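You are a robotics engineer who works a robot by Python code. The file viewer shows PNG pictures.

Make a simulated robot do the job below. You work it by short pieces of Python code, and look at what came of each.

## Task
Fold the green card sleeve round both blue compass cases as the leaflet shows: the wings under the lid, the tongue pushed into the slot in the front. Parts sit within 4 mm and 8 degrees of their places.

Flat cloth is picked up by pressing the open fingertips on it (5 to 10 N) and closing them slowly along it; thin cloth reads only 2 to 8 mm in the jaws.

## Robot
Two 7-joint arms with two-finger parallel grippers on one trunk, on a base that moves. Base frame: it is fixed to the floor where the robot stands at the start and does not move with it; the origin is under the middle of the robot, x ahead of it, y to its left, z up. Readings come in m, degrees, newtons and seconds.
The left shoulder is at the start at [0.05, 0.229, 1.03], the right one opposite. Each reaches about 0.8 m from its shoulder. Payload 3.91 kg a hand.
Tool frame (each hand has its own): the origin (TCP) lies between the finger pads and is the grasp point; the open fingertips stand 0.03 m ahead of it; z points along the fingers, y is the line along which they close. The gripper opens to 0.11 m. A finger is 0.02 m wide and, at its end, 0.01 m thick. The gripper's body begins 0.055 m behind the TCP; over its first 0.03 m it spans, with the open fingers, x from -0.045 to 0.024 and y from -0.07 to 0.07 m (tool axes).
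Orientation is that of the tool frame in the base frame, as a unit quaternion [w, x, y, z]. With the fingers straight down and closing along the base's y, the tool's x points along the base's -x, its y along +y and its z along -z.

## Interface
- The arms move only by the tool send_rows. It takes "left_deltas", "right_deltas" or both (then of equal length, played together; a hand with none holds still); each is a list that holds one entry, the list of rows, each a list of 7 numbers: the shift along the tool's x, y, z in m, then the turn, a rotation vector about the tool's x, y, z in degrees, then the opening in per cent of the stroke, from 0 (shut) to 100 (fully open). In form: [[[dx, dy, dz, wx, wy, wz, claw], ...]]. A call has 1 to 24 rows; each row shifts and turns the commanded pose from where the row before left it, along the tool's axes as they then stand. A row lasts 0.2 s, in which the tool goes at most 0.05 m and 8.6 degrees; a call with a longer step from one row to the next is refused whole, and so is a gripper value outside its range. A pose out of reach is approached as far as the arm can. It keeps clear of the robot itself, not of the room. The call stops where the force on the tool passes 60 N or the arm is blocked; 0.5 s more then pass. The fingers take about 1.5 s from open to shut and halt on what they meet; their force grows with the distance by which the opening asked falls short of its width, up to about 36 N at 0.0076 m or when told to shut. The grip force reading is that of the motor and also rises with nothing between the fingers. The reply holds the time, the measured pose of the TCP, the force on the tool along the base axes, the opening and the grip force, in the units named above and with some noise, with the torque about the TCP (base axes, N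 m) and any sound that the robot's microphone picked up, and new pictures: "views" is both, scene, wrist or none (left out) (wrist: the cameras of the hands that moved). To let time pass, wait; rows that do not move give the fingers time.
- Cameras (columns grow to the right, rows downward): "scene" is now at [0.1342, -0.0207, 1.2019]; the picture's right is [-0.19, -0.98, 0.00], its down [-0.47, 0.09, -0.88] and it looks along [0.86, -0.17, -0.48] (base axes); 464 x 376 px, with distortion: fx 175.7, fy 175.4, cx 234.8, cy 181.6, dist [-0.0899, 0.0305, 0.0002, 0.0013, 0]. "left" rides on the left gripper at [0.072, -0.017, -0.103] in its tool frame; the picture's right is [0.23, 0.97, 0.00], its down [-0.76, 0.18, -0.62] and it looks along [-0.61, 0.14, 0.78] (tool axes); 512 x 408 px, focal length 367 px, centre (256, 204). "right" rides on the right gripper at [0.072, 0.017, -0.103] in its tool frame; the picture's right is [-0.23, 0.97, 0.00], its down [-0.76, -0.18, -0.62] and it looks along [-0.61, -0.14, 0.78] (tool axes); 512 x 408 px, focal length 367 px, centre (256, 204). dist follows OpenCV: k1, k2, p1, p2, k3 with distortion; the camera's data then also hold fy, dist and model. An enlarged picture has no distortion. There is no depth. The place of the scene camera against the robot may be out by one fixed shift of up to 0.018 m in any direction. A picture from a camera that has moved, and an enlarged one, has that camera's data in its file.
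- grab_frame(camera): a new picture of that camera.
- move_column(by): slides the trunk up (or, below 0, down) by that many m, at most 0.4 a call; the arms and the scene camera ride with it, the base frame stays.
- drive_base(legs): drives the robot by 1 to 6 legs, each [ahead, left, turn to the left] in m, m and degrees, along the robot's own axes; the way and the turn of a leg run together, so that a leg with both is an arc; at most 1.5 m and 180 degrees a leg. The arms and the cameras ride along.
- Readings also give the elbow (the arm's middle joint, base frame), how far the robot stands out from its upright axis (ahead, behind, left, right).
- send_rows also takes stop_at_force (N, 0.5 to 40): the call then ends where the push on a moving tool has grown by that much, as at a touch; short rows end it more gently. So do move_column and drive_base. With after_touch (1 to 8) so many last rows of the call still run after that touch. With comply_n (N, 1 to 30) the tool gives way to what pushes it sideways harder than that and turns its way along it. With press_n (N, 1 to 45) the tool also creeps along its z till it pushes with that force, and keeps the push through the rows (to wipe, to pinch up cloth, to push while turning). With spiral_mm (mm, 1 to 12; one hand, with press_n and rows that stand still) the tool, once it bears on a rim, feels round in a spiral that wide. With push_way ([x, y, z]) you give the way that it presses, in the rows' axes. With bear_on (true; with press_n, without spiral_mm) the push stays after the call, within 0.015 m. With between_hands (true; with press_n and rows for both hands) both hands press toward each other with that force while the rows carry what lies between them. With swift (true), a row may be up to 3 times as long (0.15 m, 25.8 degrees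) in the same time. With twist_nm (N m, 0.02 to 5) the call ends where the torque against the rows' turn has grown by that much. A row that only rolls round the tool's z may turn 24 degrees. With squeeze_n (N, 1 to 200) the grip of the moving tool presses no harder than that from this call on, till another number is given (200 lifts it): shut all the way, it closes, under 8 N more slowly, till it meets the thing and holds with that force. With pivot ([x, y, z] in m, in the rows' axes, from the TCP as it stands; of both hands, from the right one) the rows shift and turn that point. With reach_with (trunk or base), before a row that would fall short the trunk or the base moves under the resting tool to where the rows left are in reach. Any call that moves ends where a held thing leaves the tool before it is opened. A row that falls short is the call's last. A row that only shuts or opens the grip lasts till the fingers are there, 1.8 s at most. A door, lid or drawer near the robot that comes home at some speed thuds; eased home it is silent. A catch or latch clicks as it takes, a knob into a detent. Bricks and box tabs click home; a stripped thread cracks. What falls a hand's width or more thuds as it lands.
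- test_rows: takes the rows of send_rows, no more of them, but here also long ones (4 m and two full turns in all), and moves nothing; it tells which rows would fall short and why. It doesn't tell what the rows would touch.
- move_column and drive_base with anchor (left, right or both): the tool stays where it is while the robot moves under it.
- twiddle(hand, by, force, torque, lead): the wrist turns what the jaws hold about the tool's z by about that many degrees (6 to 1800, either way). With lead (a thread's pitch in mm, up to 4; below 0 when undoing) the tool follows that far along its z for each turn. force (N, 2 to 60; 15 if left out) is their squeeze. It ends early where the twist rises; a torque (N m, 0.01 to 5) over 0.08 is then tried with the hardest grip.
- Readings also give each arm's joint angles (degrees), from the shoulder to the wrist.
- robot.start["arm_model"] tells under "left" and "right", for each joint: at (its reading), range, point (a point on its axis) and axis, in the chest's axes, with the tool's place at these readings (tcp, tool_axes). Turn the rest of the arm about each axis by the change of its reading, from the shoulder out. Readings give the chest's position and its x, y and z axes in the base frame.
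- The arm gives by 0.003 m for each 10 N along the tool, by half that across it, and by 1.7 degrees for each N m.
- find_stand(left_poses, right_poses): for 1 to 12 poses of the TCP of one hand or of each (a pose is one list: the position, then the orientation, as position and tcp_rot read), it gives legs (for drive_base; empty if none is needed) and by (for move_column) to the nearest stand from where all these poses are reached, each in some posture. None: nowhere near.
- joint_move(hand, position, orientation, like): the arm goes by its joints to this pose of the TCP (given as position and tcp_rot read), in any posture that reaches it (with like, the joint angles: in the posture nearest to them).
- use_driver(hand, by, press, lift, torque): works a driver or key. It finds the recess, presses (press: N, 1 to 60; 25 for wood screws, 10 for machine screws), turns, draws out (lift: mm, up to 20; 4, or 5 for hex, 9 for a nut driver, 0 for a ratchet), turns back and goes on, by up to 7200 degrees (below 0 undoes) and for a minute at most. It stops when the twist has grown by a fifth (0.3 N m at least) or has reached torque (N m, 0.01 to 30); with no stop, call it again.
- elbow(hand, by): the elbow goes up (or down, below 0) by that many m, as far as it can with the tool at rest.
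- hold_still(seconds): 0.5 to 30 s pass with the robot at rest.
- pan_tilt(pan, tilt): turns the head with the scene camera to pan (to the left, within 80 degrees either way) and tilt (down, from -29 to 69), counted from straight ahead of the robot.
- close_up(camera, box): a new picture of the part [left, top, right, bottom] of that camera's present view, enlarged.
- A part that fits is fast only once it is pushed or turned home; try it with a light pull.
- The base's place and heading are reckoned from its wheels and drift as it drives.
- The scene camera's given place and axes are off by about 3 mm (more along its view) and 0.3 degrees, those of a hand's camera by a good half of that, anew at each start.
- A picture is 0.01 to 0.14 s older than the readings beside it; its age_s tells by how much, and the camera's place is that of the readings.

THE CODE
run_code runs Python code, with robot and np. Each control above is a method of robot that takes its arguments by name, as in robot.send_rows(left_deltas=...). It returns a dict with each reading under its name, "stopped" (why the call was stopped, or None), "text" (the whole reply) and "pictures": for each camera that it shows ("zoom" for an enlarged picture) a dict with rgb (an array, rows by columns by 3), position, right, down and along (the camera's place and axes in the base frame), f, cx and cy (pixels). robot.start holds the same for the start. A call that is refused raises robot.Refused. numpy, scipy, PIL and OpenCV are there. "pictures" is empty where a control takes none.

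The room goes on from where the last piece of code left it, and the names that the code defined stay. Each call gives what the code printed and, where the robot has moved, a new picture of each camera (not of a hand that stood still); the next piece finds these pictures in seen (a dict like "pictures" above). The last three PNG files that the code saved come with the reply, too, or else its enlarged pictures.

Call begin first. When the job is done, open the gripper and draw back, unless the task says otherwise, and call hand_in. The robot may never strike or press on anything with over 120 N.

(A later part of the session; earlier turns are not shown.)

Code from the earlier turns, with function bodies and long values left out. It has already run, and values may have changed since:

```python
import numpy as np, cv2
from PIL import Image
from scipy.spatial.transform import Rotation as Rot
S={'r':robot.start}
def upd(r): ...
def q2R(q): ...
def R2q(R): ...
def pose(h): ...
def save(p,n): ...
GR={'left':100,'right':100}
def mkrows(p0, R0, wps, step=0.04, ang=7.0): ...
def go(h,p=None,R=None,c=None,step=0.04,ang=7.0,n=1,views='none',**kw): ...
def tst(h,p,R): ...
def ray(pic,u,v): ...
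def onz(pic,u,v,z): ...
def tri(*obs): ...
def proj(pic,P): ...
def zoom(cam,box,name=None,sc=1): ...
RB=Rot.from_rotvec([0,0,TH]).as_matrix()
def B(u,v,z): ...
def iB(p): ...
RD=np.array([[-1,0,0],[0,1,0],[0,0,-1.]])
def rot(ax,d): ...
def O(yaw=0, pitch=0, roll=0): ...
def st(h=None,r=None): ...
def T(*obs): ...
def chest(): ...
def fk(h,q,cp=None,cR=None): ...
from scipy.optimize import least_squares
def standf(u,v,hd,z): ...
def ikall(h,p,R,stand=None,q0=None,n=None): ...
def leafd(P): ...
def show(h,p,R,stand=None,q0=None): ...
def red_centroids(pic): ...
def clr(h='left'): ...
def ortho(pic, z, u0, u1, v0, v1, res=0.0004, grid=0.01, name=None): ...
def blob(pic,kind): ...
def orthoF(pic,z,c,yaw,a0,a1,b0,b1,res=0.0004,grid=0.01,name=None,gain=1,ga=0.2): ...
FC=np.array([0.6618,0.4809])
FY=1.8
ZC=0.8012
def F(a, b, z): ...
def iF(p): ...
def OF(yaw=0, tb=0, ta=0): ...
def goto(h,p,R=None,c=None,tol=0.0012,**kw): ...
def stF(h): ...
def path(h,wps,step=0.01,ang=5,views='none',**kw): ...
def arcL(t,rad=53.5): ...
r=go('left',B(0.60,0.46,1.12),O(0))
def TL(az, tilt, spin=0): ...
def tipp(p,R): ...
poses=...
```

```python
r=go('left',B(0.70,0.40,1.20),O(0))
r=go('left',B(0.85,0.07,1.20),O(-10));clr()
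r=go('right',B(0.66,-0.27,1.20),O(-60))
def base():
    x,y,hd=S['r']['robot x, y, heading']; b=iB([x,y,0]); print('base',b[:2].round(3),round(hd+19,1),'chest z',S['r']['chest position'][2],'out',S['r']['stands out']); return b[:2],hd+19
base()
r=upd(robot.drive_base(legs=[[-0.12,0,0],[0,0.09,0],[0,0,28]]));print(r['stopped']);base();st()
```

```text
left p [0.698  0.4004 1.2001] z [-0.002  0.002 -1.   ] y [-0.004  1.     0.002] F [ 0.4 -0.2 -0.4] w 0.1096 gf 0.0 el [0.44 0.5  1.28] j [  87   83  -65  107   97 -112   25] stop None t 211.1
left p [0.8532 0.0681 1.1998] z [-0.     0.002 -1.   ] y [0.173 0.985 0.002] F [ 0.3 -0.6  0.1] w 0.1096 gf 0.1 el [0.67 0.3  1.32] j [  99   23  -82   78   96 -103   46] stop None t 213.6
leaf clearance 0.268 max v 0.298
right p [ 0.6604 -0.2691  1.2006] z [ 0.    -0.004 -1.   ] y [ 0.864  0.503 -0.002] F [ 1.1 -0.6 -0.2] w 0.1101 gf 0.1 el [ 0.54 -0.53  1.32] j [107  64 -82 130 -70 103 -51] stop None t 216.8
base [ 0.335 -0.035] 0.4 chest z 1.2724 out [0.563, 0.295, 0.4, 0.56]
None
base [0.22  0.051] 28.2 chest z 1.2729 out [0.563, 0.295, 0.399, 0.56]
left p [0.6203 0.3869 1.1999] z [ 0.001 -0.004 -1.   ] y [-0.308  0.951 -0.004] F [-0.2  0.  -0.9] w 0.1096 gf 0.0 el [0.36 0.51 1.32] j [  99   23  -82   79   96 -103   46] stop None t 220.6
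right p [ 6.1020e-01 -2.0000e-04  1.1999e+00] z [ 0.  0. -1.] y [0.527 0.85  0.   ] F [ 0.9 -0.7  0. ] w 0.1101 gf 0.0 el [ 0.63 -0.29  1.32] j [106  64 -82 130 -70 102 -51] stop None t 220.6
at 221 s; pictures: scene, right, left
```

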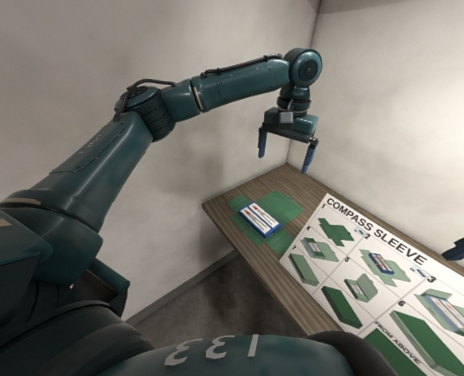

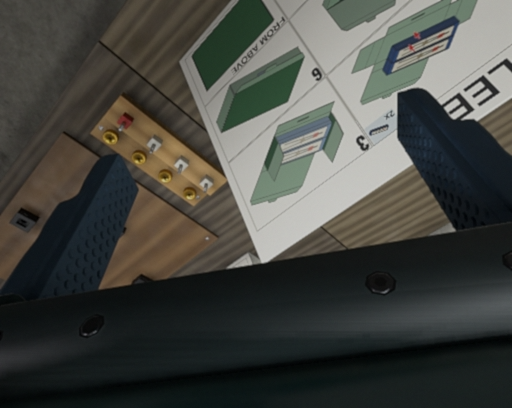

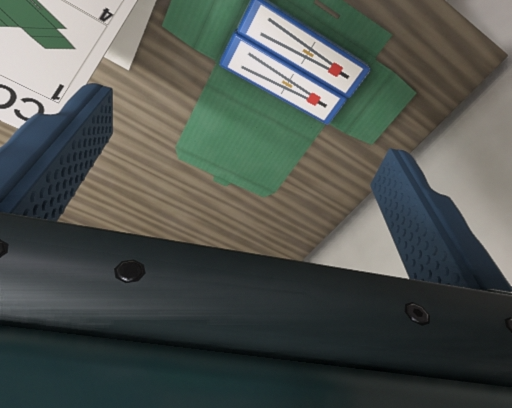

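```python
r=upd(robot.drive_base(legs=[[0.042,0.079,0]]));print(r['stopped']);base()
r=upd(robot.move_column(by=-0.07));print(r['stopped']);base();st()
r=upd(robot.pan_tilt(pan=14,tilt=48))
```

```text
None
base [0.213 0.144] 28.5 chest z 1.2724 out [0.563, 0.295, 0.399, 0.56]
None
base [0.213 0.145] 28.5 chest z 1.2056 out [0.563, 0.295, 0.4, 0.56]
left p [0.6178 0.4775 1.1305] z [ 0.001 -0.004 -1.   ] y [-0.31   0.951 -0.004] F [0.5 0.5 0.6] w 0.1096 gf 0.0 el [0.35 0.6  1.25] j [  98   23  -81   79   95 -103   46] stop None t 223.5
right p [0.606  0.088  1.1309] z [ 0.002 -0.002 -1.   ] y [ 0.527  0.85  -0.001] F [ 0.6 -0.1 -0.2] w 0.1101 gf 0.1 el [ 0.63 -0.2   1.25] j [106  64 -82 130 -70 102 -51] stop None t 223.5
at 225 s; pictures: scene, right, left
```

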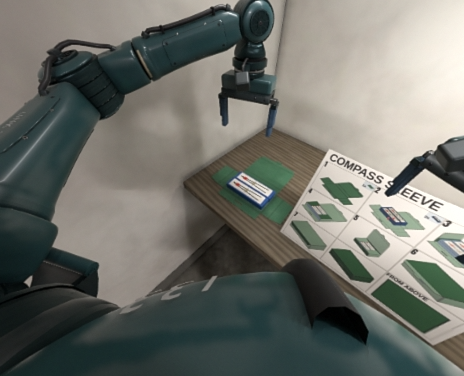

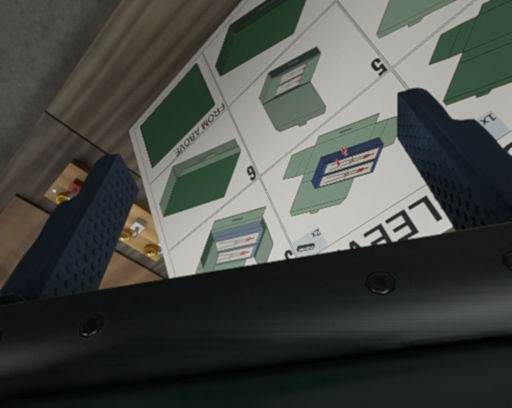

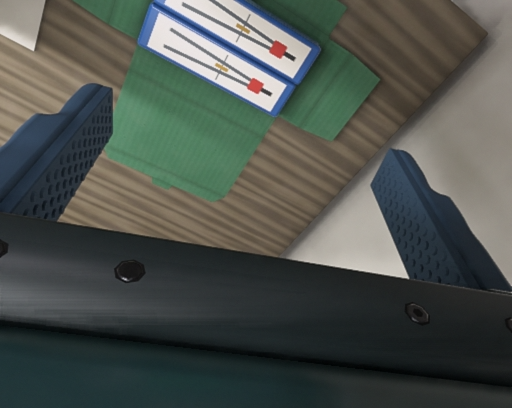

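```python
CAL={'left':[],'right':[],'scene':[]}
def snap(h):
    r=upd(robot.hold_still(seconds=0.5))
    p=robot.grab_frame(camera=h)['pictures'][h]; p['tcp']=pose(h); return p
ims=[]
for p,R in [(B(0.61,0.47,1.0),O(0)),(B(0.62,0.49,0.93),O(-10)),(B(0.66,0.54,0.95),O(-80)),(B(0.65,0.47,0.95),O(80))]:
    r=go('left',p,R);clr()
    P=snap('left');CAL['left'].append(P);ims.append(P['rgb'])
    print(np.round(blob(P,'red'),1).tolist(),np.round(blob(P,'gold'),1).tolist())
Image.fromarray(np.vstack([np.hstack(ims[:2]),np.hstack(ims[2:])])).save('a.png')
```

```text
left p [0.6103 0.4706 0.9997] z [-0.004 -0.001 -1.   ] y [-0.     1.    -0.001] F [-0.2  0.3  0.9] w 0.1096 gf 0.0 el [0.34 0.61 1.19] j [ 86  26 -87  85  87 -91  31] stop None t 226.0
leaf clearance 0.235 max v 0.606
[[305.9, 98.3], [289.1, 148.8]] [[252.9, 88.1], [240.6, 140.5]]
left p [0.6199 0.4901 0.9297] z [ 0.002  0.006 -1.   ] y [0.179 0.984 0.006] F [-0.3  0.1  0.1] w 0.1096 gf 0.1 el [0.35 0.6  1.15] j [ 80  25 -90  79  82 -84  16] stop None t 227.3
leaf clearance 0.226 max v 0.601
[[299.7, 113.4], [290.5, 177.0]] [[229.4, 112.1], [228.5, 176.5]]
left p [0.6606 0.5385 0.9474] z [-0.004 -0.002 -1.   ] y [ 0.985  0.175 -0.004] F [-0.7  0.2  0.1] w 0.1096 gf 0.0 el [0.36 0.59 1.17] j [ 84  20 -91  62  87 -85 -67] stop None t 230.3
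leaf clearance 0.261 max v 0.585
[[212.4, 83.9], [279.8, 112.0]] [[194.4, 140.4], [256.4, 163.3]]
left p [0.6493 0.4706 0.9504] z [ 0.003  0.    -1.   ] y [-0.985  0.171 -0.003] F [-0.2  0.8 -0.7] w 0.1096 gf 0.0 el [0.37 0.58 1.16] j [ 82  19 -87  73  82 -88 106] stop None t 235.8
leaf clearance 0.202 max v 0.578
[[196.9, 133.6], [263.7, 137.4]] [[191.6, 72.3], [266.4, 76.6]]
at 236 s; pictures: scene, left, a.png
```

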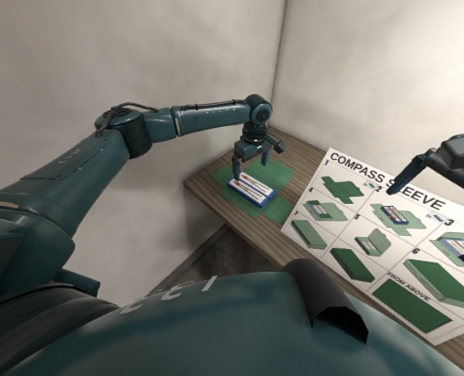

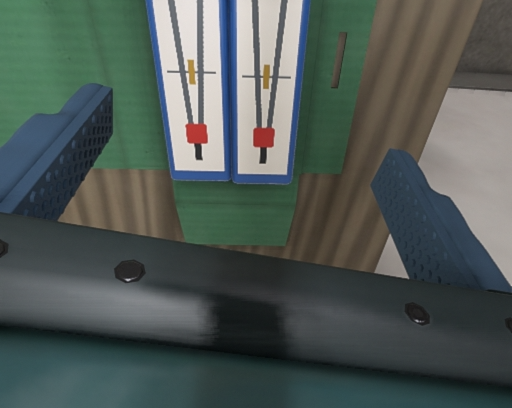

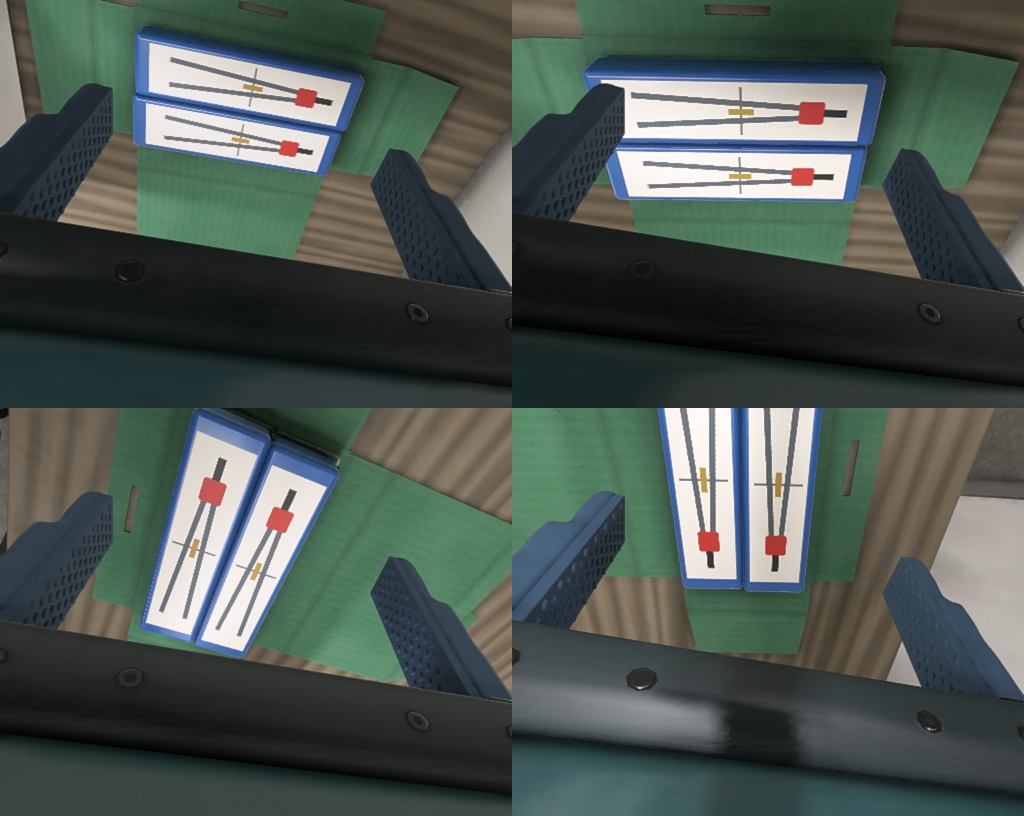

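```python
r=go('left',B(0.655,0.62,0.96),OF(90));clr()
ims=[]
r=go('right',B(0.55,0.22,1.10),O(10));clr('right')
for p,R in [(B(0.56,0.37,1.0),O(45)),(B(0.60,0.41,0.93),O(60)),(B(0.60,0.42,0.93),O(10))]:
    r=go('right',p,R);clr('right')
    P=snap('right');CAL['right'].append(P);ims.append(P['rgb'])
    print(np.round(blob(P,'red'),1).tolist(),np.round(blob(P,'gold'),1).tolist())
ims.append(ims[0]*0)
Image.fromarray(np.vstack([np.hstack(ims[:2]),np.hstack(ims[2:])])).save('a.png')
```

```text
left p [0.6555 0.6212 0.9609] z [-0.001 -0.004 -1.   ] y [-1.    -0.021  0.001] F [ 0.2 -0.3  0.5] w 0.1096 gf 0.0 el [0.36 0.59 1.17] j [ 83  22 -85  49  83 -88  89] stop None t 237.7
leaf clearance 0.345 max v 0.623
right p [0.5496 0.2217 1.1013] z [ 0.001 -0.004 -1.   ] y [-0.171  0.985 -0.004] F [ 0.2 -0.7 -0.1] w 0.1101 gf 0.0 el [ 0.67 -0.05  1.26] j [100  34 -83 123 -76  96 -72] stop None t 239.6
leaf clearance 0.208 max v 0.223
right p [0.5596 0.3688 1.0008] z [-0.003  0.001 -1.   ] y [-0.71   0.704  0.002] F [ 0.3 -0.2 -0.8] w 0.1101 gf 0.1 el [0.65 0.08 1.2 ] j [  89   10  -91   93  -91   88 -113] stop None t 241.3
leaf clearance 0.166 max v 0.37
[[342.1, 206.3], [312.7, 235.9]] []
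right p [0.6017 0.4105 0.9305] z [-0.001  0.004 -1.   ] y [-0.867  0.499  0.003] F [0.5 0.4 0.3] w 0.1101 gf 0.0 el [0.64 0.12 1.17] j [  83    3  -96   74  -96   82 -140] stop None t 242.9
leaf clearance 0.14 max v 0.411
[[270.3, 250.6], [313.9, 223.7]] []
right p [0.5973 0.42   0.9282] z [-0.004  0.001 -1.   ] y [-0.169  0.986  0.002] F [ 1.2 -0.1  0.5] w 0.1101 gf 0.0 el [0.63 0.12 1.16] j [ 82   1 -95  71 -96  83 -90] stop None t 245.3
leaf clearance 0.141 max v 0.421
[[404.3, 199.0]] [[343.5, 203.7], [351.0, 146.0]]
at 246 s; pictures: scene, right, left, a.png
```

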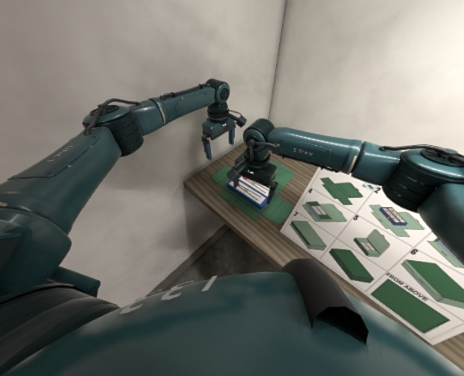

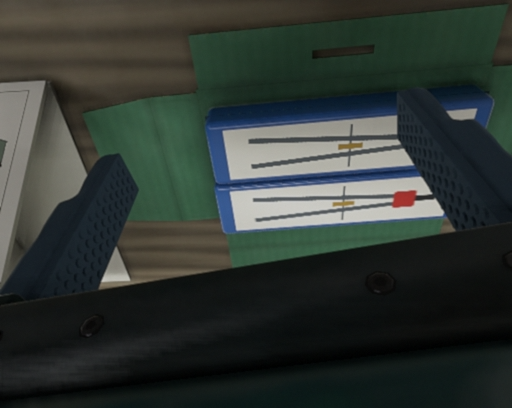

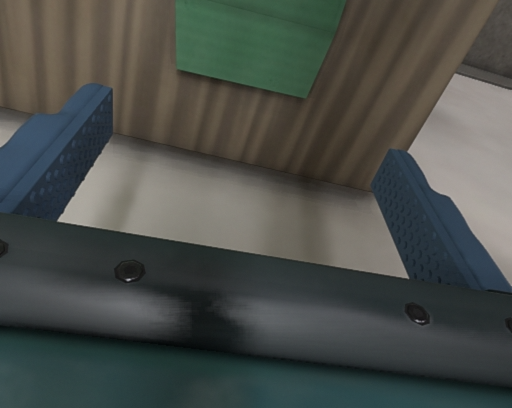

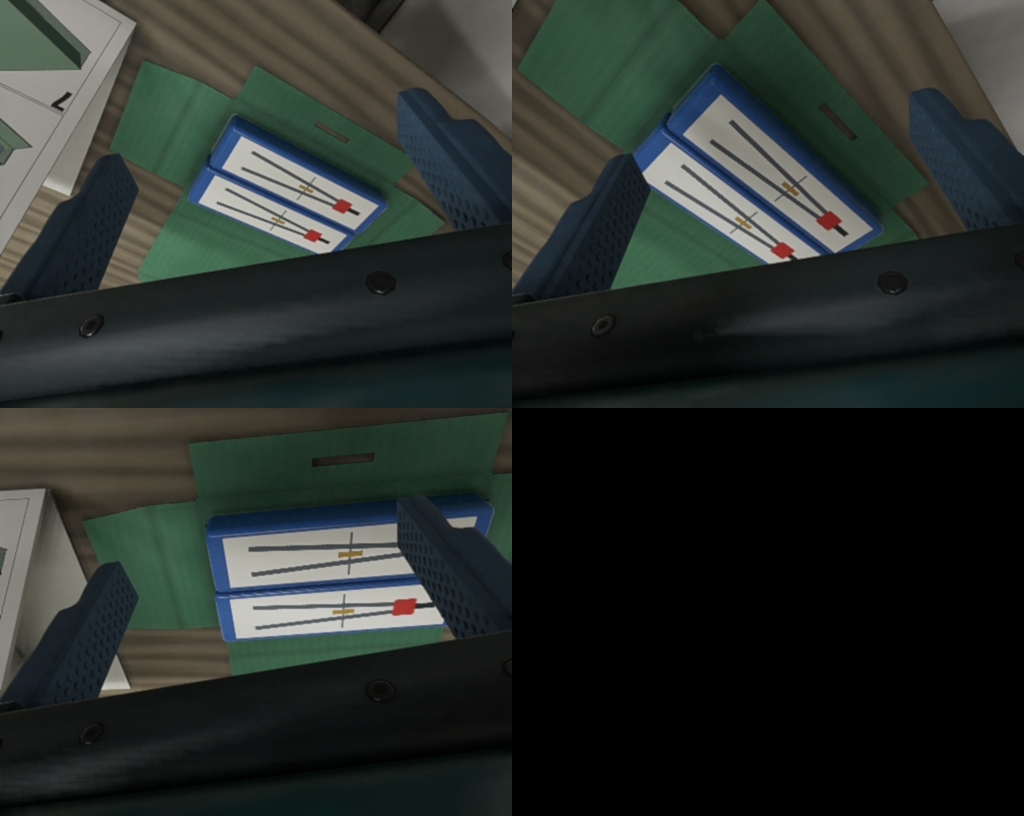

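```python
r=go('right',c=0,squeeze_n=200)
r=go('right',B(0.642,0.47,0.88),O(20));clr('right')
P=snap('right');CAL['right'].append(P);save(P,'a.png')
r=go('right',B(0.642,0.47,0.866),O(20),step=0.004,stop_at_force=3)
r=go('right',B(0.642,0.47,0.852),O(20),step=0.0007,stop_at_force=3)
r=upd(robot.send_rows(right_deltas=[[[0,0,0,0,0,0,0]]*4],press_n=3));st('right')
ztop=pose('right')[0][2]-0.03;print(ztop)
r=go('right',B(0.62,0.45,0.90),O(20),step=0.01)
```

```text
right p [0.5974 0.4199 0.928 ] z [-0.003 -0.003 -1.   ] y [-0.173  0.985 -0.002] F [-0.4 -0.1  0.3] w 0.0 gf 28.2 el [0.63 0.12 1.16] j [ 82   1 -95  71 -96  83 -90] stop None t 247.6
right p [0.6423 0.469  0.8803] z [ 0.002  0.001 -1.   ] y [-0.339  0.941 -0.   ] F [-0.2 -0.1  0.8] w 0.0 gf 28.0 el [0.58 0.18 1.13] j [  76  -14  -96   37  -96   78 -119] stop None t 248.7
leaf clearance 0.137 max v 0.47
right p [0.6432 0.4711 0.8675] z [-0.001 -0.003 -1.   ] y [-0.348  0.937 -0.002] F [-1.4 -0.7  0. ] w 0.0 gf 28.0 el [0.57 0.19 1.12] j [  75  -16  -96   33  -96   77 -122] stop None t 250.3
right p [0.6416 0.4704 0.8588] z [ 0.001 -0.002 -1.   ] y [-0.348  0.937 -0.002] F [-0.1 -0.9  0.7] w 0.0 gf 27.9 el [0.56 0.19 1.12] j [  74  -16  -96   32  -96   76 -122] stop stopped in row 15 (right hand): the force on the tool changed by as much as was asked; the commanded pose now lies on the row's line, as far along as the tool got t 253.8
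right p [0.6415 0.4705 0.8587] z [ 0.  0. -1.] y [-0.339  0.941  0.   ] F [ 0.  -0.3  1.9] w 0.0 gf 28.3 el [0.56 0.19 1.12] j [  74  -16  -96   32  -96   76 -122] stop None t 254.8
0.8287
right p [0.6211 0.4499 0.9007] z [ 0.003 -0.001 -1.   ] y [-0.344  0.939 -0.002] F [-0.5  0.2  0.1] w 0.0 gf 28.2 el [0.6  0.16 1.15] j [  79   -6  -96   55  -96   80 -109] stop None t 256.3
at 256 s; pictures: scene, right, a.png
```

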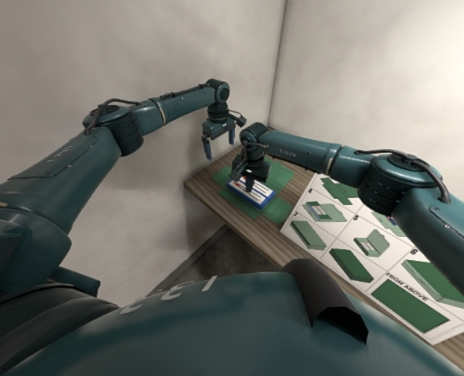

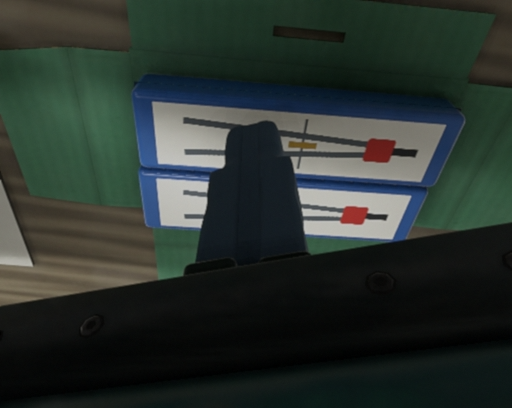

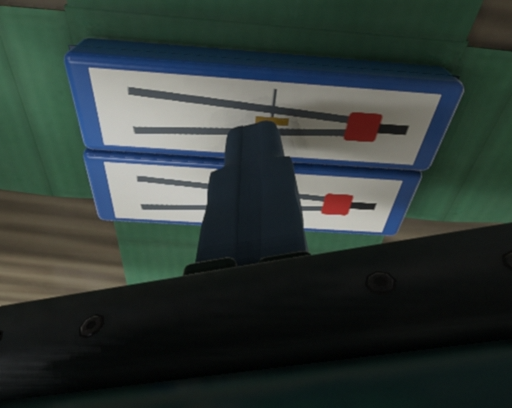

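```python
CAL['right'].append(snap('right'))
Zs=zoom('scene',[215,150,295,215],'b.png',2);CAL['scene']=[Zs]
def blob(pic,kind):
    im=pic['rgb'].astype(float);R_,G_,B_=im[...,0],im[...,1],im[...,2]
    if kind=='red': m=(R_>70)&(R_>1.7*G_)&(R_>1.7*B_)&(abs(G_-B_)<30)
    else: m=(R_-B_>55)&(G_-B_>35)&(R_>G_)&(B_<0.58*R_)
    n,lab,stt,c=cv2.connectedComponentsWithStats(m.astype(np.uint8))
    o=sorted([(stt[i,4],c[i]+0.5) for i in range(1,n) if stt[i,4]>12],key=lambda t:-t[0])
    return [t[1] for t in o]
X0=np.array([[0.641,0.519],[0.687,0.52],[0.642,0.476],[0.688,0.477]])
obs=[]
for cam in CAL:
    for j,P in enumerate(CAL[cam]):
        for kind,idx in (('red',[0,1]),('gold',[2,3])):
            for c in blob(P,kind):
                g=iB(onz(P,*c,ztop))[:2];d=np.linalg.norm(X0[idx]-g,axis=1)
                if d.min()<0.022:
                    i=idx[int(d.argmin())]
                    if cam=='right' and ((j==3 and kind=='gold') or (j==1 and i==1)): continue
                    obs.append((cam,P,i,c));print(cam,j,i,g.round(4))
def corr(P,x):
    Q=dict(P);M=np.stack([P['right'],P['down'],P['along']],1)
    Q['position']=np.array(P['position'])+M@x[:3];M2=M@Rot.from_rotvec(x[3:]).as_matrix()
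    Q['right'],Q['down'],Q['along']=M2.T;return Q
ci={'left':0,'right':1,'scene':2}
def res(x):
    o=[]
    for cam,P,i,c in obs:
        Q=corr(P,x[8+6*ci[cam]:14+6*ci[cam]])
        o+=list((iB(onz(Q,*c,ztop))[:2]-x[2*i:2*i+2])/0.0005)
    for k in range(3):
        o+=list(x[8+6*k:11+6*k]/(0.002 if k<2 else 0.012))+list(x[11+6*k:14+6*k]/np.radians(0.2 if k<2 else 0.3))
    return np.array(o)
s=least_squares(res,np.r_[X0.ravel(),np.zeros(18)]);x=s.x
print(x[:8].reshape(4,2).round(4));CC={k:x[8+6*i:14+6*i] for k,i in ci.items()}
for k in CC: print(k,(CC[k][:3]*1000).round(1),np.degrees(CC[k][3:]).round(2))
print((res(x)[:2*len(obs)]*0.5).round(1))
def C(P,cam): return corr(P,CC[cam])
a=orthoF(C(CAL['left'][0],'left'),ZC,FC,FY,-0.1,0.1,-0.19,0.19,0.0004,gain=1.5)
b=orthoF(C(CAL['right'][2],'right'),ZC,FC,FY,-0.1,0.1,-0.19,0.19,0.0004,gain=2)
Image.fromarray(np.vstack([a,b])).save('a.png')
```

```text
left 0 0 [0.6385 0.5169]
left 0 1 [0.6844 0.5165]
left 0 2 [0.6399 0.4748]
left 0 3 [0.686  0.4745]
left 1 0 [0.6381 0.5173]
left 1 1 [0.684  0.5171]
left 1 2 [0.6395 0.4756]
left 1 3 [0.6856 0.4754]
left 2 0 [0.6363 0.5203]
left 2 1 [0.6822 0.52  ]
left 2 2 [0.6377 0.4785]
left 2 3 [0.6836 0.4783]
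left 3 1 [0.6858 0.5165]
left 3 0 [0.6399 0.5167]
left 3 3 [0.6872 0.4745]
left 3 2 [0.6413 0.4743]
right 0 0 [0.6414 0.5186]
right 0 1 [0.6876 0.5186]
right 0 2 [0.6431 0.4771]
right 1 0 [0.6412 0.5193]
right 1 3 [0.6894 0.4768]
right 1 2 [0.6429 0.4771]
right 2 1 [0.6866 0.5188]
right 2 2 [0.6423 0.4767]
right 2 3 [0.6884 0.4764]
right 3 0 [0.6405 0.5211]
right 3 1 [0.6869 0.521 ]
right 4 0 [0.6404 0.5184]
right 4 1 [0.6872 0.5183]
right 4 2 [0.6423 0.4762]
scene 0 0 [0.6426 0.5117]
scene 0 1 [0.6869 0.5146]
scene 0 3 [0.6902 0.4647]
scene 0 2 [0.6437 0.4752]
[[0.6391 0.5185]
 [0.6846 0.519 ]
 [0.6408 0.4772]
 [0.6866 0.4761]]
left [0.5 1.8 1.4] [ 0.12  0.26 -0.22]
right [-0.8 -1.9  2.7] [-0.08  0.45 -0.05]
scene [-4.   3.6 14. ] [ 0.37 -0.16 -0.66]
[ 0.4  0.1  0.7 -0.6  0.4 -0.7  0.6  0.5  0.6  0.2  0.9 -0.4  0.5 -0.2
  0.7  1.  -0.8  0.5 -0.5  0.  -0.9  0.1 -0.9  1.3 -0.4 -0.8 -0.7 -0.3
 -0.8  0.4 -0.8 -1.3  0.   0.1  0.2 -0.3  0.2  0.1  0.1 -0.4  0.1  0.2
  0.2 -0.9 -0.1 -0.2  0.  -0.3 -0.2  0.9  0.1  2.   0.1  1.7 -0.2 -0.7
  0.4 -1.   0.  -0.9  0.5 -1.4 -1.3  1.6  0.4 -4.3  0.3  4.1]
at 257 s; pictures: scene, b.png, a.png
```

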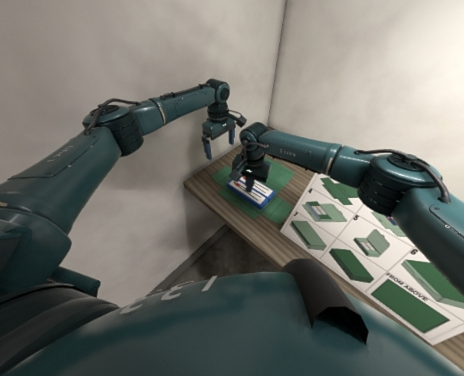

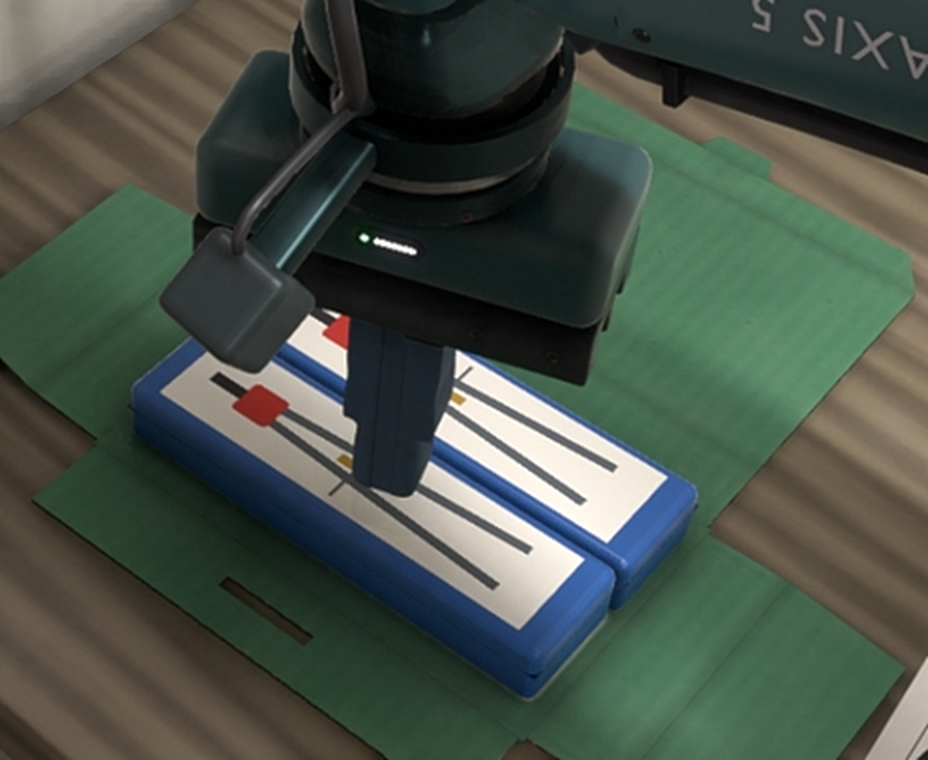

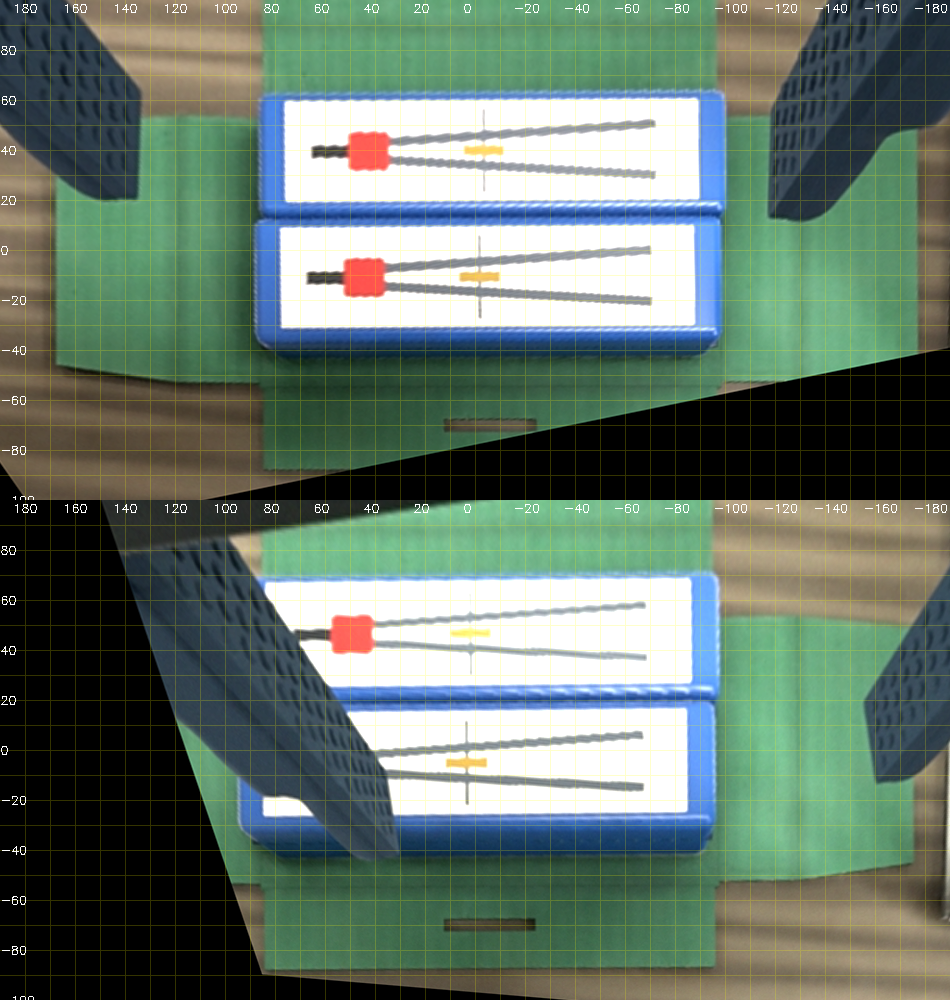

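```python
FC=np.array([0.6623,0.4751]);FY=2.1
def edge_tcp(p,R,sx=1,sy=0):
    return p-R[:,2]*0.03-R[:,0]*0.01*sx-R[:,1]*sy
def press(h,n,way=[0,0,-1],rows=5,**kw):
    R=pose(h)[1]
    r=upd(robot.send_rows(**{h+'_deltas':[[[0,0,0,0,0,0,GR[h]]]*rows]},press_n=n,push_way=[float(x) for x in R.T@np.array(way,float)],bear_on=True,**kw));stF(h);return r
RH=TL(45,38)
r=go('right',edge_tcp(F(-19,-15,55),RH),RH);clr('right')
r=go('right',edge_tcp(F(-19,-15,33),RH),RH,step=0.005,stop_at_force=3);clr('right')
r=go('right',edge_tcp(F(-19,-15,24),RH),RH,step=0.001,stop_at_force=3);stF('right')
r=press('right',14,views='wrist')
r=go('left',F(0,153,60),OF(90),step=0.02,views='wrist');clr()
orthoF(C(r['pictures']['left'],'left'),ZC+0.005,FC,FY,-0.1,0.1,0.06,0.25,0.0003,name='a.png',gain=1.5);
```

```text
right p [0.6358 0.4521 0.8854] z [ 0.416  0.449 -0.79 ] y [-0.733  0.68   0.001] F [ 0.6  0.1 -0.1] w 0.0 gf 27.9 el [0.64 0.1  1.15] j [  81    5 -111   85 -139   57  -96] stop None t 258.6
leaf clearance 0.131 max v 0.392
right p [0.6349 0.4515 0.8605] z [ 0.42   0.452 -0.787] y [-0.733  0.68  -0.001] F [ 0.5 -0.3  0. ] w 0.0 gf 28.1 el [0.63 0.11 1.14] j [  79    4 -112   83 -142   55  -94] stop None t 260.2
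leaf clearance 0.125 max v 0.391
right p [0.6377 0.4511 0.8589] z [ 0.42   0.452 -0.787] y [-0.733  0.68  -0.001] F [0.3 0.1 0.4] w 0.0 gf 28.3 el [0.64 0.1  1.13] j [  78    4 -112   82 -142   55  -94] stop stopped in row 6 (right hand): the force on the tool changed by as much as was asked; the commanded pose now lies on the row's line, as far along as the tool got t 262.2
right F-frame [-25.5 -23.1  57.7] z [ 0.437  0.436 -0.787] y [-0.708  0.707 -0.001] force [0.3 0.1 0.4] w 0.0 gf 28.3 stopped in row 6 (right hand): the force on the tool changed by as much as was asked; the commanded pose now lies on the row's line, as far along as the tool got []
right F-frame [-25.6 -23.3  57.3] z [ 0.443  0.442 -0.78 ] y [-0.707  0.707 -0.001] force [-0.8 -2.9 12.9] w 0.0 gf 28.0 None []
left p [0.658  0.6294 0.8617] z [-0.001 -0.004 -1.   ] y [-0.999 -0.041  0.001] F [-0.2  0.3  0.3] w 0.1096 gf 0.1 el [0.38 0.56 1.12] j [ 73  15 -84  33  80 -78  82] stop None t 265.5
leaf clearance 0.341 max v 0.63
at 266 s; pictures: scene, right, left, a.png
```

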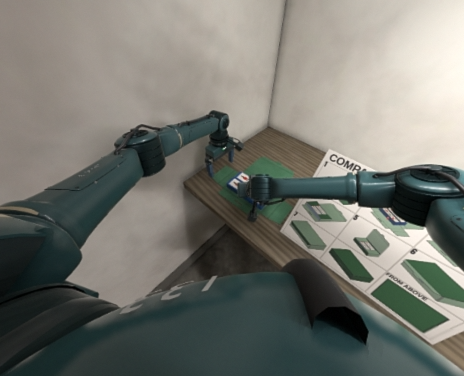

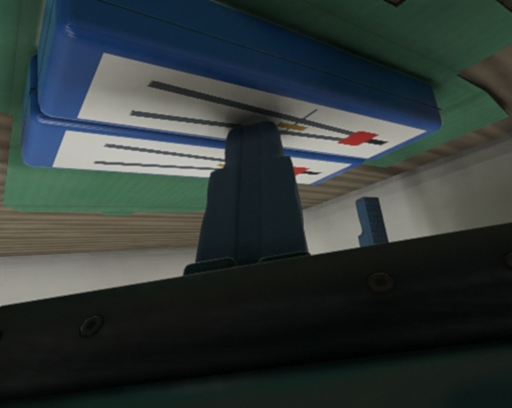

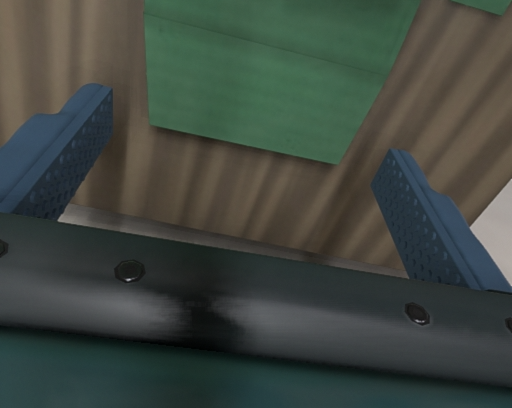

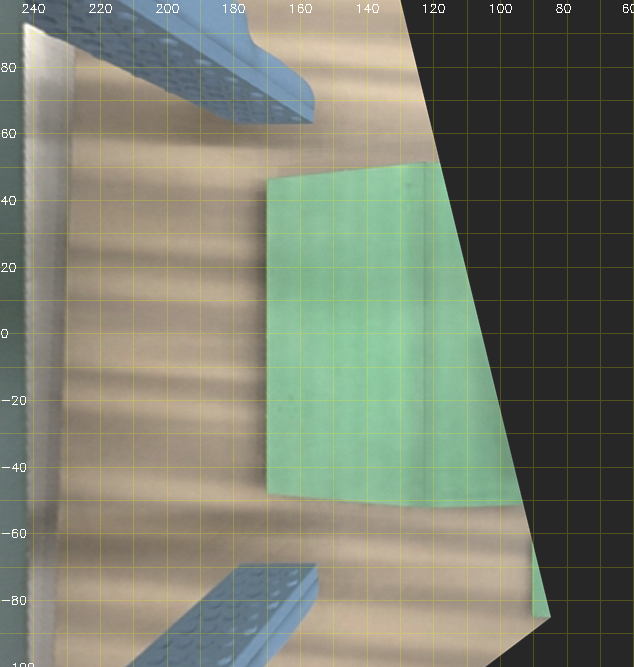

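```python
r=go('left',F(-0.5,157,38),OF(90),step=0.008,stop_at_force=3);stF('left')
r=go('left',F(-0.5,157,28.5),OF(90),step=0.001,stop_at_force=3);stF('left')
r=go('left',c=80,squeeze_n=12);r=upd(robot.hold_still(seconds=0.6));stF('left')
p0=iF(pose('left')[0])
PB=p0[1]-10; PZ=-1+(PB-91.5)*0.065
OFFL=np.array([p0[1]-PB,p0[2]-PZ]); RW=PB-123.5
print(PB,PZ,OFFL,RW)
def chainL(t1,t2):
    t1,t2=np.radians([t1,t2])
    return F(p0[0],91.5+32*np.cos(t1)+RW*np.cos(t1+t2)+OFFL[0],-1+32*np.sin(t1)+RW*np.sin(t1+t2)+OFFL[1])
r=path('left',[(chainL(t,2),OF(90)) for t in np.arange(6,61,3)]+[(chainL(60,2),OF(90))]*4,views='both')
print(r.get('left_mean force'),r.get('right_mean force'));stF('right')
zoom('scene',[190,130,270,200],'b.png',2);
```

```text
left p [0.6573 0.6316 0.839 ] z [ 0.002  0.006 -1.   ] y [-0.999 -0.035 -0.002] F [ 0.2 -0.3 -1. ] w 0.1096 gf 0.0 el [0.38 0.55 1.11] j [ 71  12 -84  28  79 -75  79] stop None t 266.9
left F-frame [  0.7 156.6  37.8] z [ 0.002  0.006 -1.   ] y [-1.     0.002 -0.002] force [ 0.2 -0.3 -1. ] w 0.1096 gf 0.0 None []
left p [0.6553 0.6304 0.829 ] z [-0.002  0.001 -1.   ] y [-0.999 -0.038  0.002] F [0.9 1.7 3.4] w 0.1098 gf 0.7 el [0.38 0.55 1.1 ] j [ 70  12 -83  27  79 -74  78] stop None t 270.0
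left F-frame [ -1.3 155.4  27.8] z [-0.002  0.001 -1.   ] y [-1.    -0.001  0.002] force [1.  1.7 3.4] w 0.1098 gf 0.7 None []
left p [0.6545 0.6316 0.8303] z [ 0.001  0.002 -1.   ] y [-0.999 -0.041 -0.001] F [2.2 2.5 1.4] w 0.0992 gf 10.1 el [0.38 0.55 1.1 ] j [ 70  12 -83  26  79 -74  78] stop None t 271.4
left F-frame [ -2.  156.7  29.1] z [ 0.001  0.002 -1.   ] y [-1.    -0.004 -0.001] force [3.  2.6 1.9] w 0.0992 gf 10.5 None []
146.68426465039883 2.586977202275924 [10.        26.5130228] 23.18426465039883
left F-frame [ -1.3 129.3  72.9] z [-0.002 -0.003 -1.   ] y [-1.    -0.001  0.002] force [ 3.4  1.6 -0.1] w 0.0988 gf 9.5 None []
[3.61, 0.94, 0.74] [-3.3, -4.33, 13.83]
right F-frame [-27.4 -23.   57.3] z [ 0.442  0.441 -0.781] y [-0.707  0.707 -0.001] force [-1.7 -4.5 13.6] w 0.0 gf 27.6 None []
at 277 s; pictures: scene, left, b.png
```

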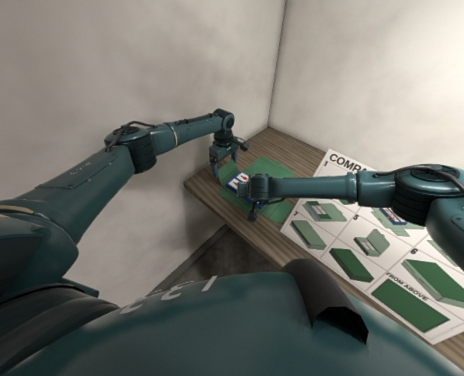

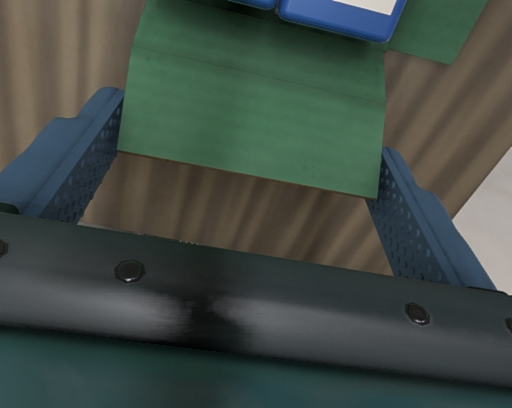

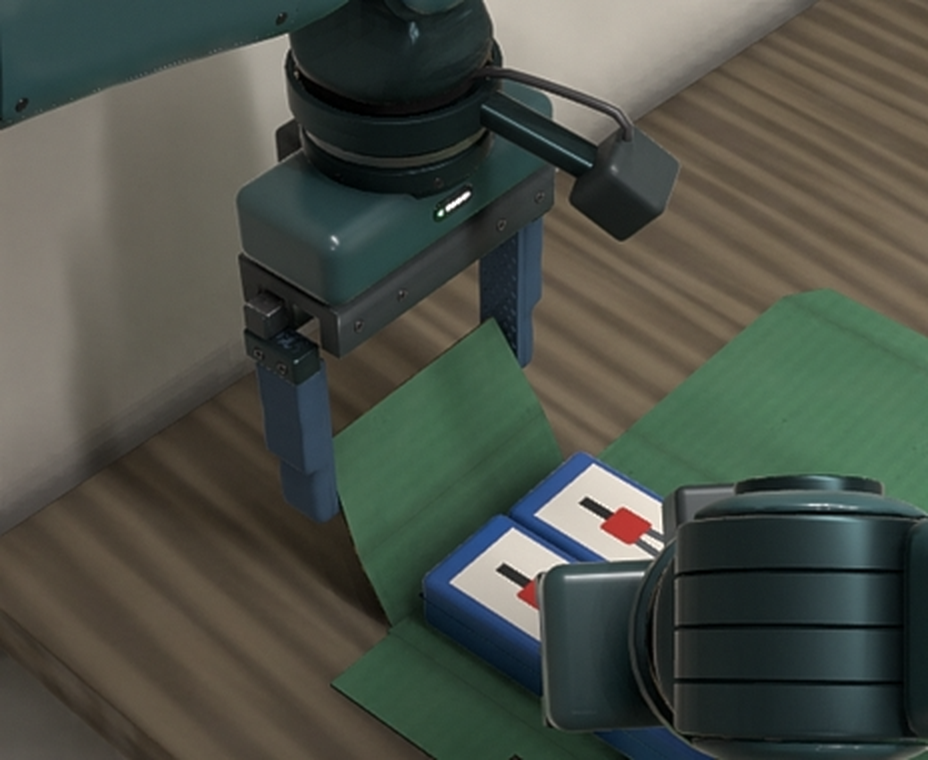

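```python
p0[0]=0.0
r=path('left',[(chainL(t,2),OF(90)) for t in np.arange(62,100,3)]+[(chainL(99,3),OF(90))]*4,views='both')
print(r.get('left_mean force'),r.get('right_mean force'));stF('right')
zoom('scene',[190,130,270,200],'b.png',2);
save(robot.grab_frame(camera='right')['pictures']['right'],'a.png')
```

```text
left F-frame [ -1.7 110.1  79.1] z [-0.004  0.001 -1.   ] y [-1.     0.006  0.004] force [ 0.5 -0.  -0.3] w 0.0881 gf 0.1 stopped in row 8 (left hand): the held thing left the tool; the commanded pose is now the measured one []
None None
right F-frame [-27.6 -22.2  57.4] z [ 0.441  0.443 -0.781] y [-0.709  0.705  0.001] force [-3.  -4.3 13.7] w 0.0 gf 28.2 stopped in row 8 (left hand): the held thing left the tool; the commanded pose is now the measured one []
at 279 s; pictures: scene, left, b.png, a.png
```

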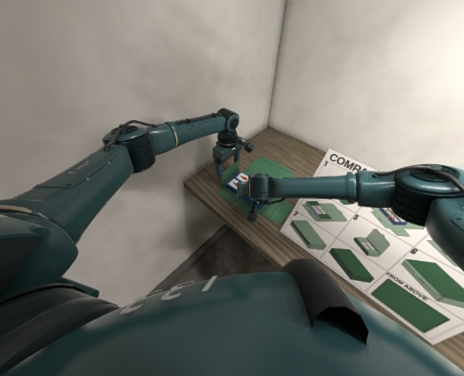

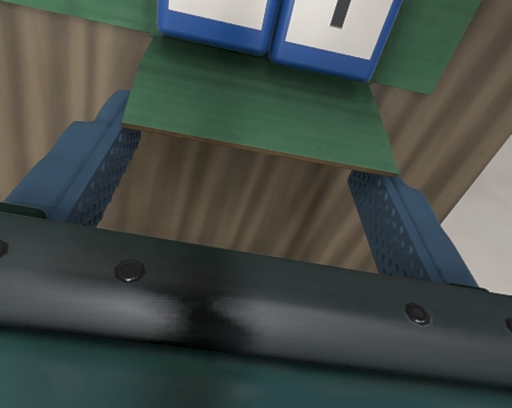

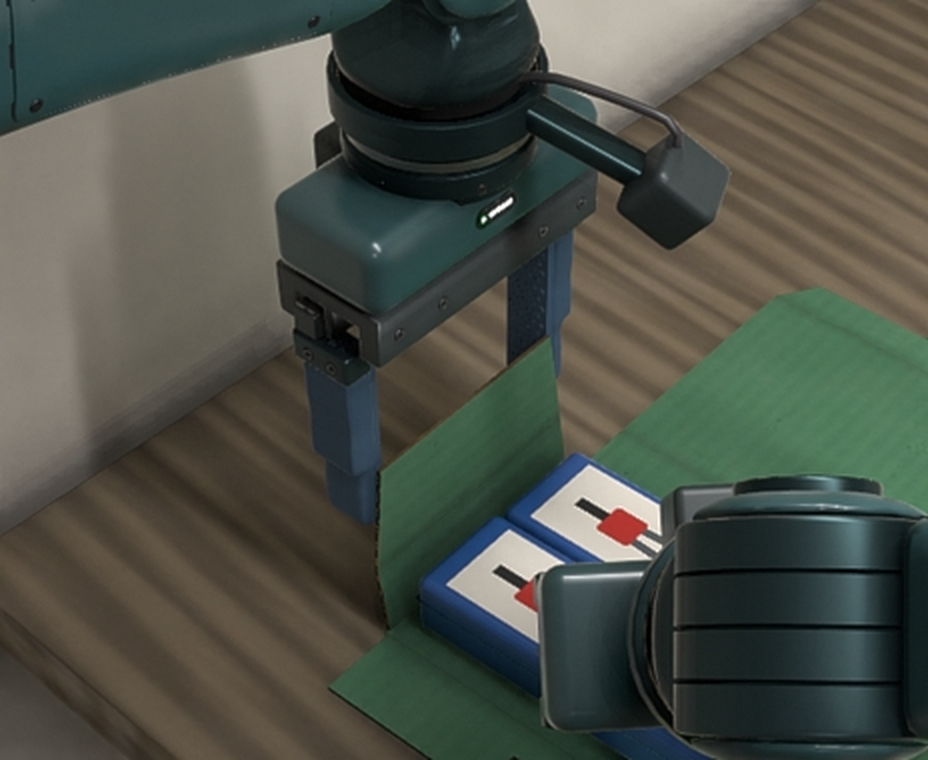

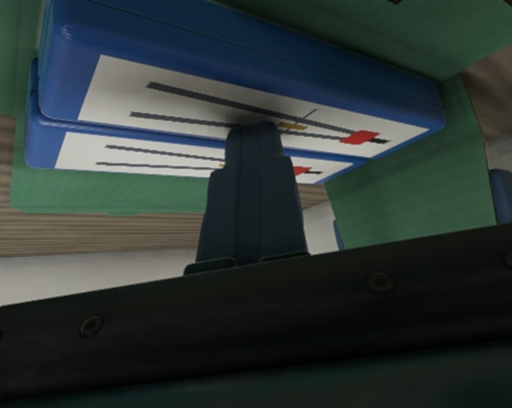

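```python
r=go('left',F(0,128,79),OF(90),step=0.005,views='wrist');A1=C(r['pictures']['left'],'left');save(A1,'c.png')
r=go('left',c=50)
r=go('left',F(0,125,55),OF(90),step=0.005)
r=go('left',F(0,104,55),OF(90),step=0.003,stop_at_force=6);stF('left')
r=go('left',F(0,96,55),OF(90),step=0.0008,stop_at_force=4);stF('left')
r=upd(robot.hold_still(seconds=1));print(r['left_mean force']);stF('left')
zoom('scene',[190,130,270,200],'a.png',2);
r=go('left',F(0,135,55),OF(90),step=0.005,views='wrist');A2=C(r['pictures']['left'],'left')
zoom('scene',[190,130,270,200],'b.png',2);
```

```text
left p [0.658  0.604  0.8825] z [ 0.002  0.006 -1.   ] y [-0.999 -0.033 -0.002] F [-0.4 -0.  -0.1] w 0.0881 gf 0.2 el [0.36 0.58 1.13] j [ 75  19 -86  45  80 -80  90] stop None t 280.5
left p [0.6608 0.6038 0.8844] z [ 0.008  0.002 -1.   ] y [-0.999 -0.043 -0.008] F [5.3 1.8 1.7] w 0.0569 gf 2.7 el [0.36 0.57 1.13] j [ 75  18 -85  45  80 -80  90] stop None t 283.3
left p [0.6576 0.6011 0.8577] z [ 0.007  0.003 -1.   ] y [-0.999 -0.035 -0.007] F [6.4 2.2 4.4] w 0.0562 gf 3.5 el [0.37 0.57 1.11] j [ 72  17 -85  43  79 -77  89] stop None t 285.1
left p [0.6562 0.5813 0.8525] z [-0.005  0.006 -1.   ] y [-0.999 -0.038  0.005] F [ 0.1  1.8 -0.9] w 0.0552 gf 0.0 el [0.37 0.57 1.11] j [ 72  17 -86  46  78 -78  93] stop stopped in row 8 (left hand): the force on the tool changed by as much as was asked; the commanded pose now lies on the row's line, as far along as the tool got t 287.5
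left F-frame [ -2.2 106.4  51.3] z [-0.005  0.006 -1.   ] y [-1.    -0.001  0.005] force [ 0.2  1.8 -0.9] w 0.0552 gf 0.0 stopped in row 8 (left hand): the force on the tool changed by as much as was asked; the commanded pose now lies on the row's line, as far along as the tool got []
left p [0.6562 0.5811 0.8529] z [-0.009  0.008 -1.   ] y [-0.999 -0.033  0.008] F [-0.1  2.3  0.3] w 0.0552 gf 0.1 el [0.37 0.57 1.11] j [ 72  17 -86  46  78 -78  93] stop stopped in row 5 (left hand): the force on the tool changed by as much as was asked; the commanded pose now lies on the row's line, as far along as the tool got t 289.1
left F-frame [ -2.2 106.1  51.7] z [-0.008  0.009 -1.   ] y [-1.     0.003  0.008] force [0.  2.3 0.3] w 0.0552 gf 0.1 stopped in row 5 (left hand): the force on the tool changed by as much as was asked; the commanded pose now lies on the row's line, as far along as the tool got []
[0.47, 2.38, 0.88]
left F-frame [ -2.5 106.3  51. ] z [-0.007 -0.002 -1.   ] y [-1.    -0.001  0.007] force [0.9 2.1 1.2] w 0.0551 gf 0.0 None []
left p [0.6574 0.6092 0.8562] z [-0.007 -0.003 -1.   ] y [-1.    -0.028  0.007] F [ 0.3 -1.1 -0.6] w 0.0552 gf 0.1 el [0.37 0.56 1.11] j [ 72  16 -84  38  78 -78  86] stop None t 291.5
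at 292 s; pictures: scene, left, c.png, a.png, b.png
```

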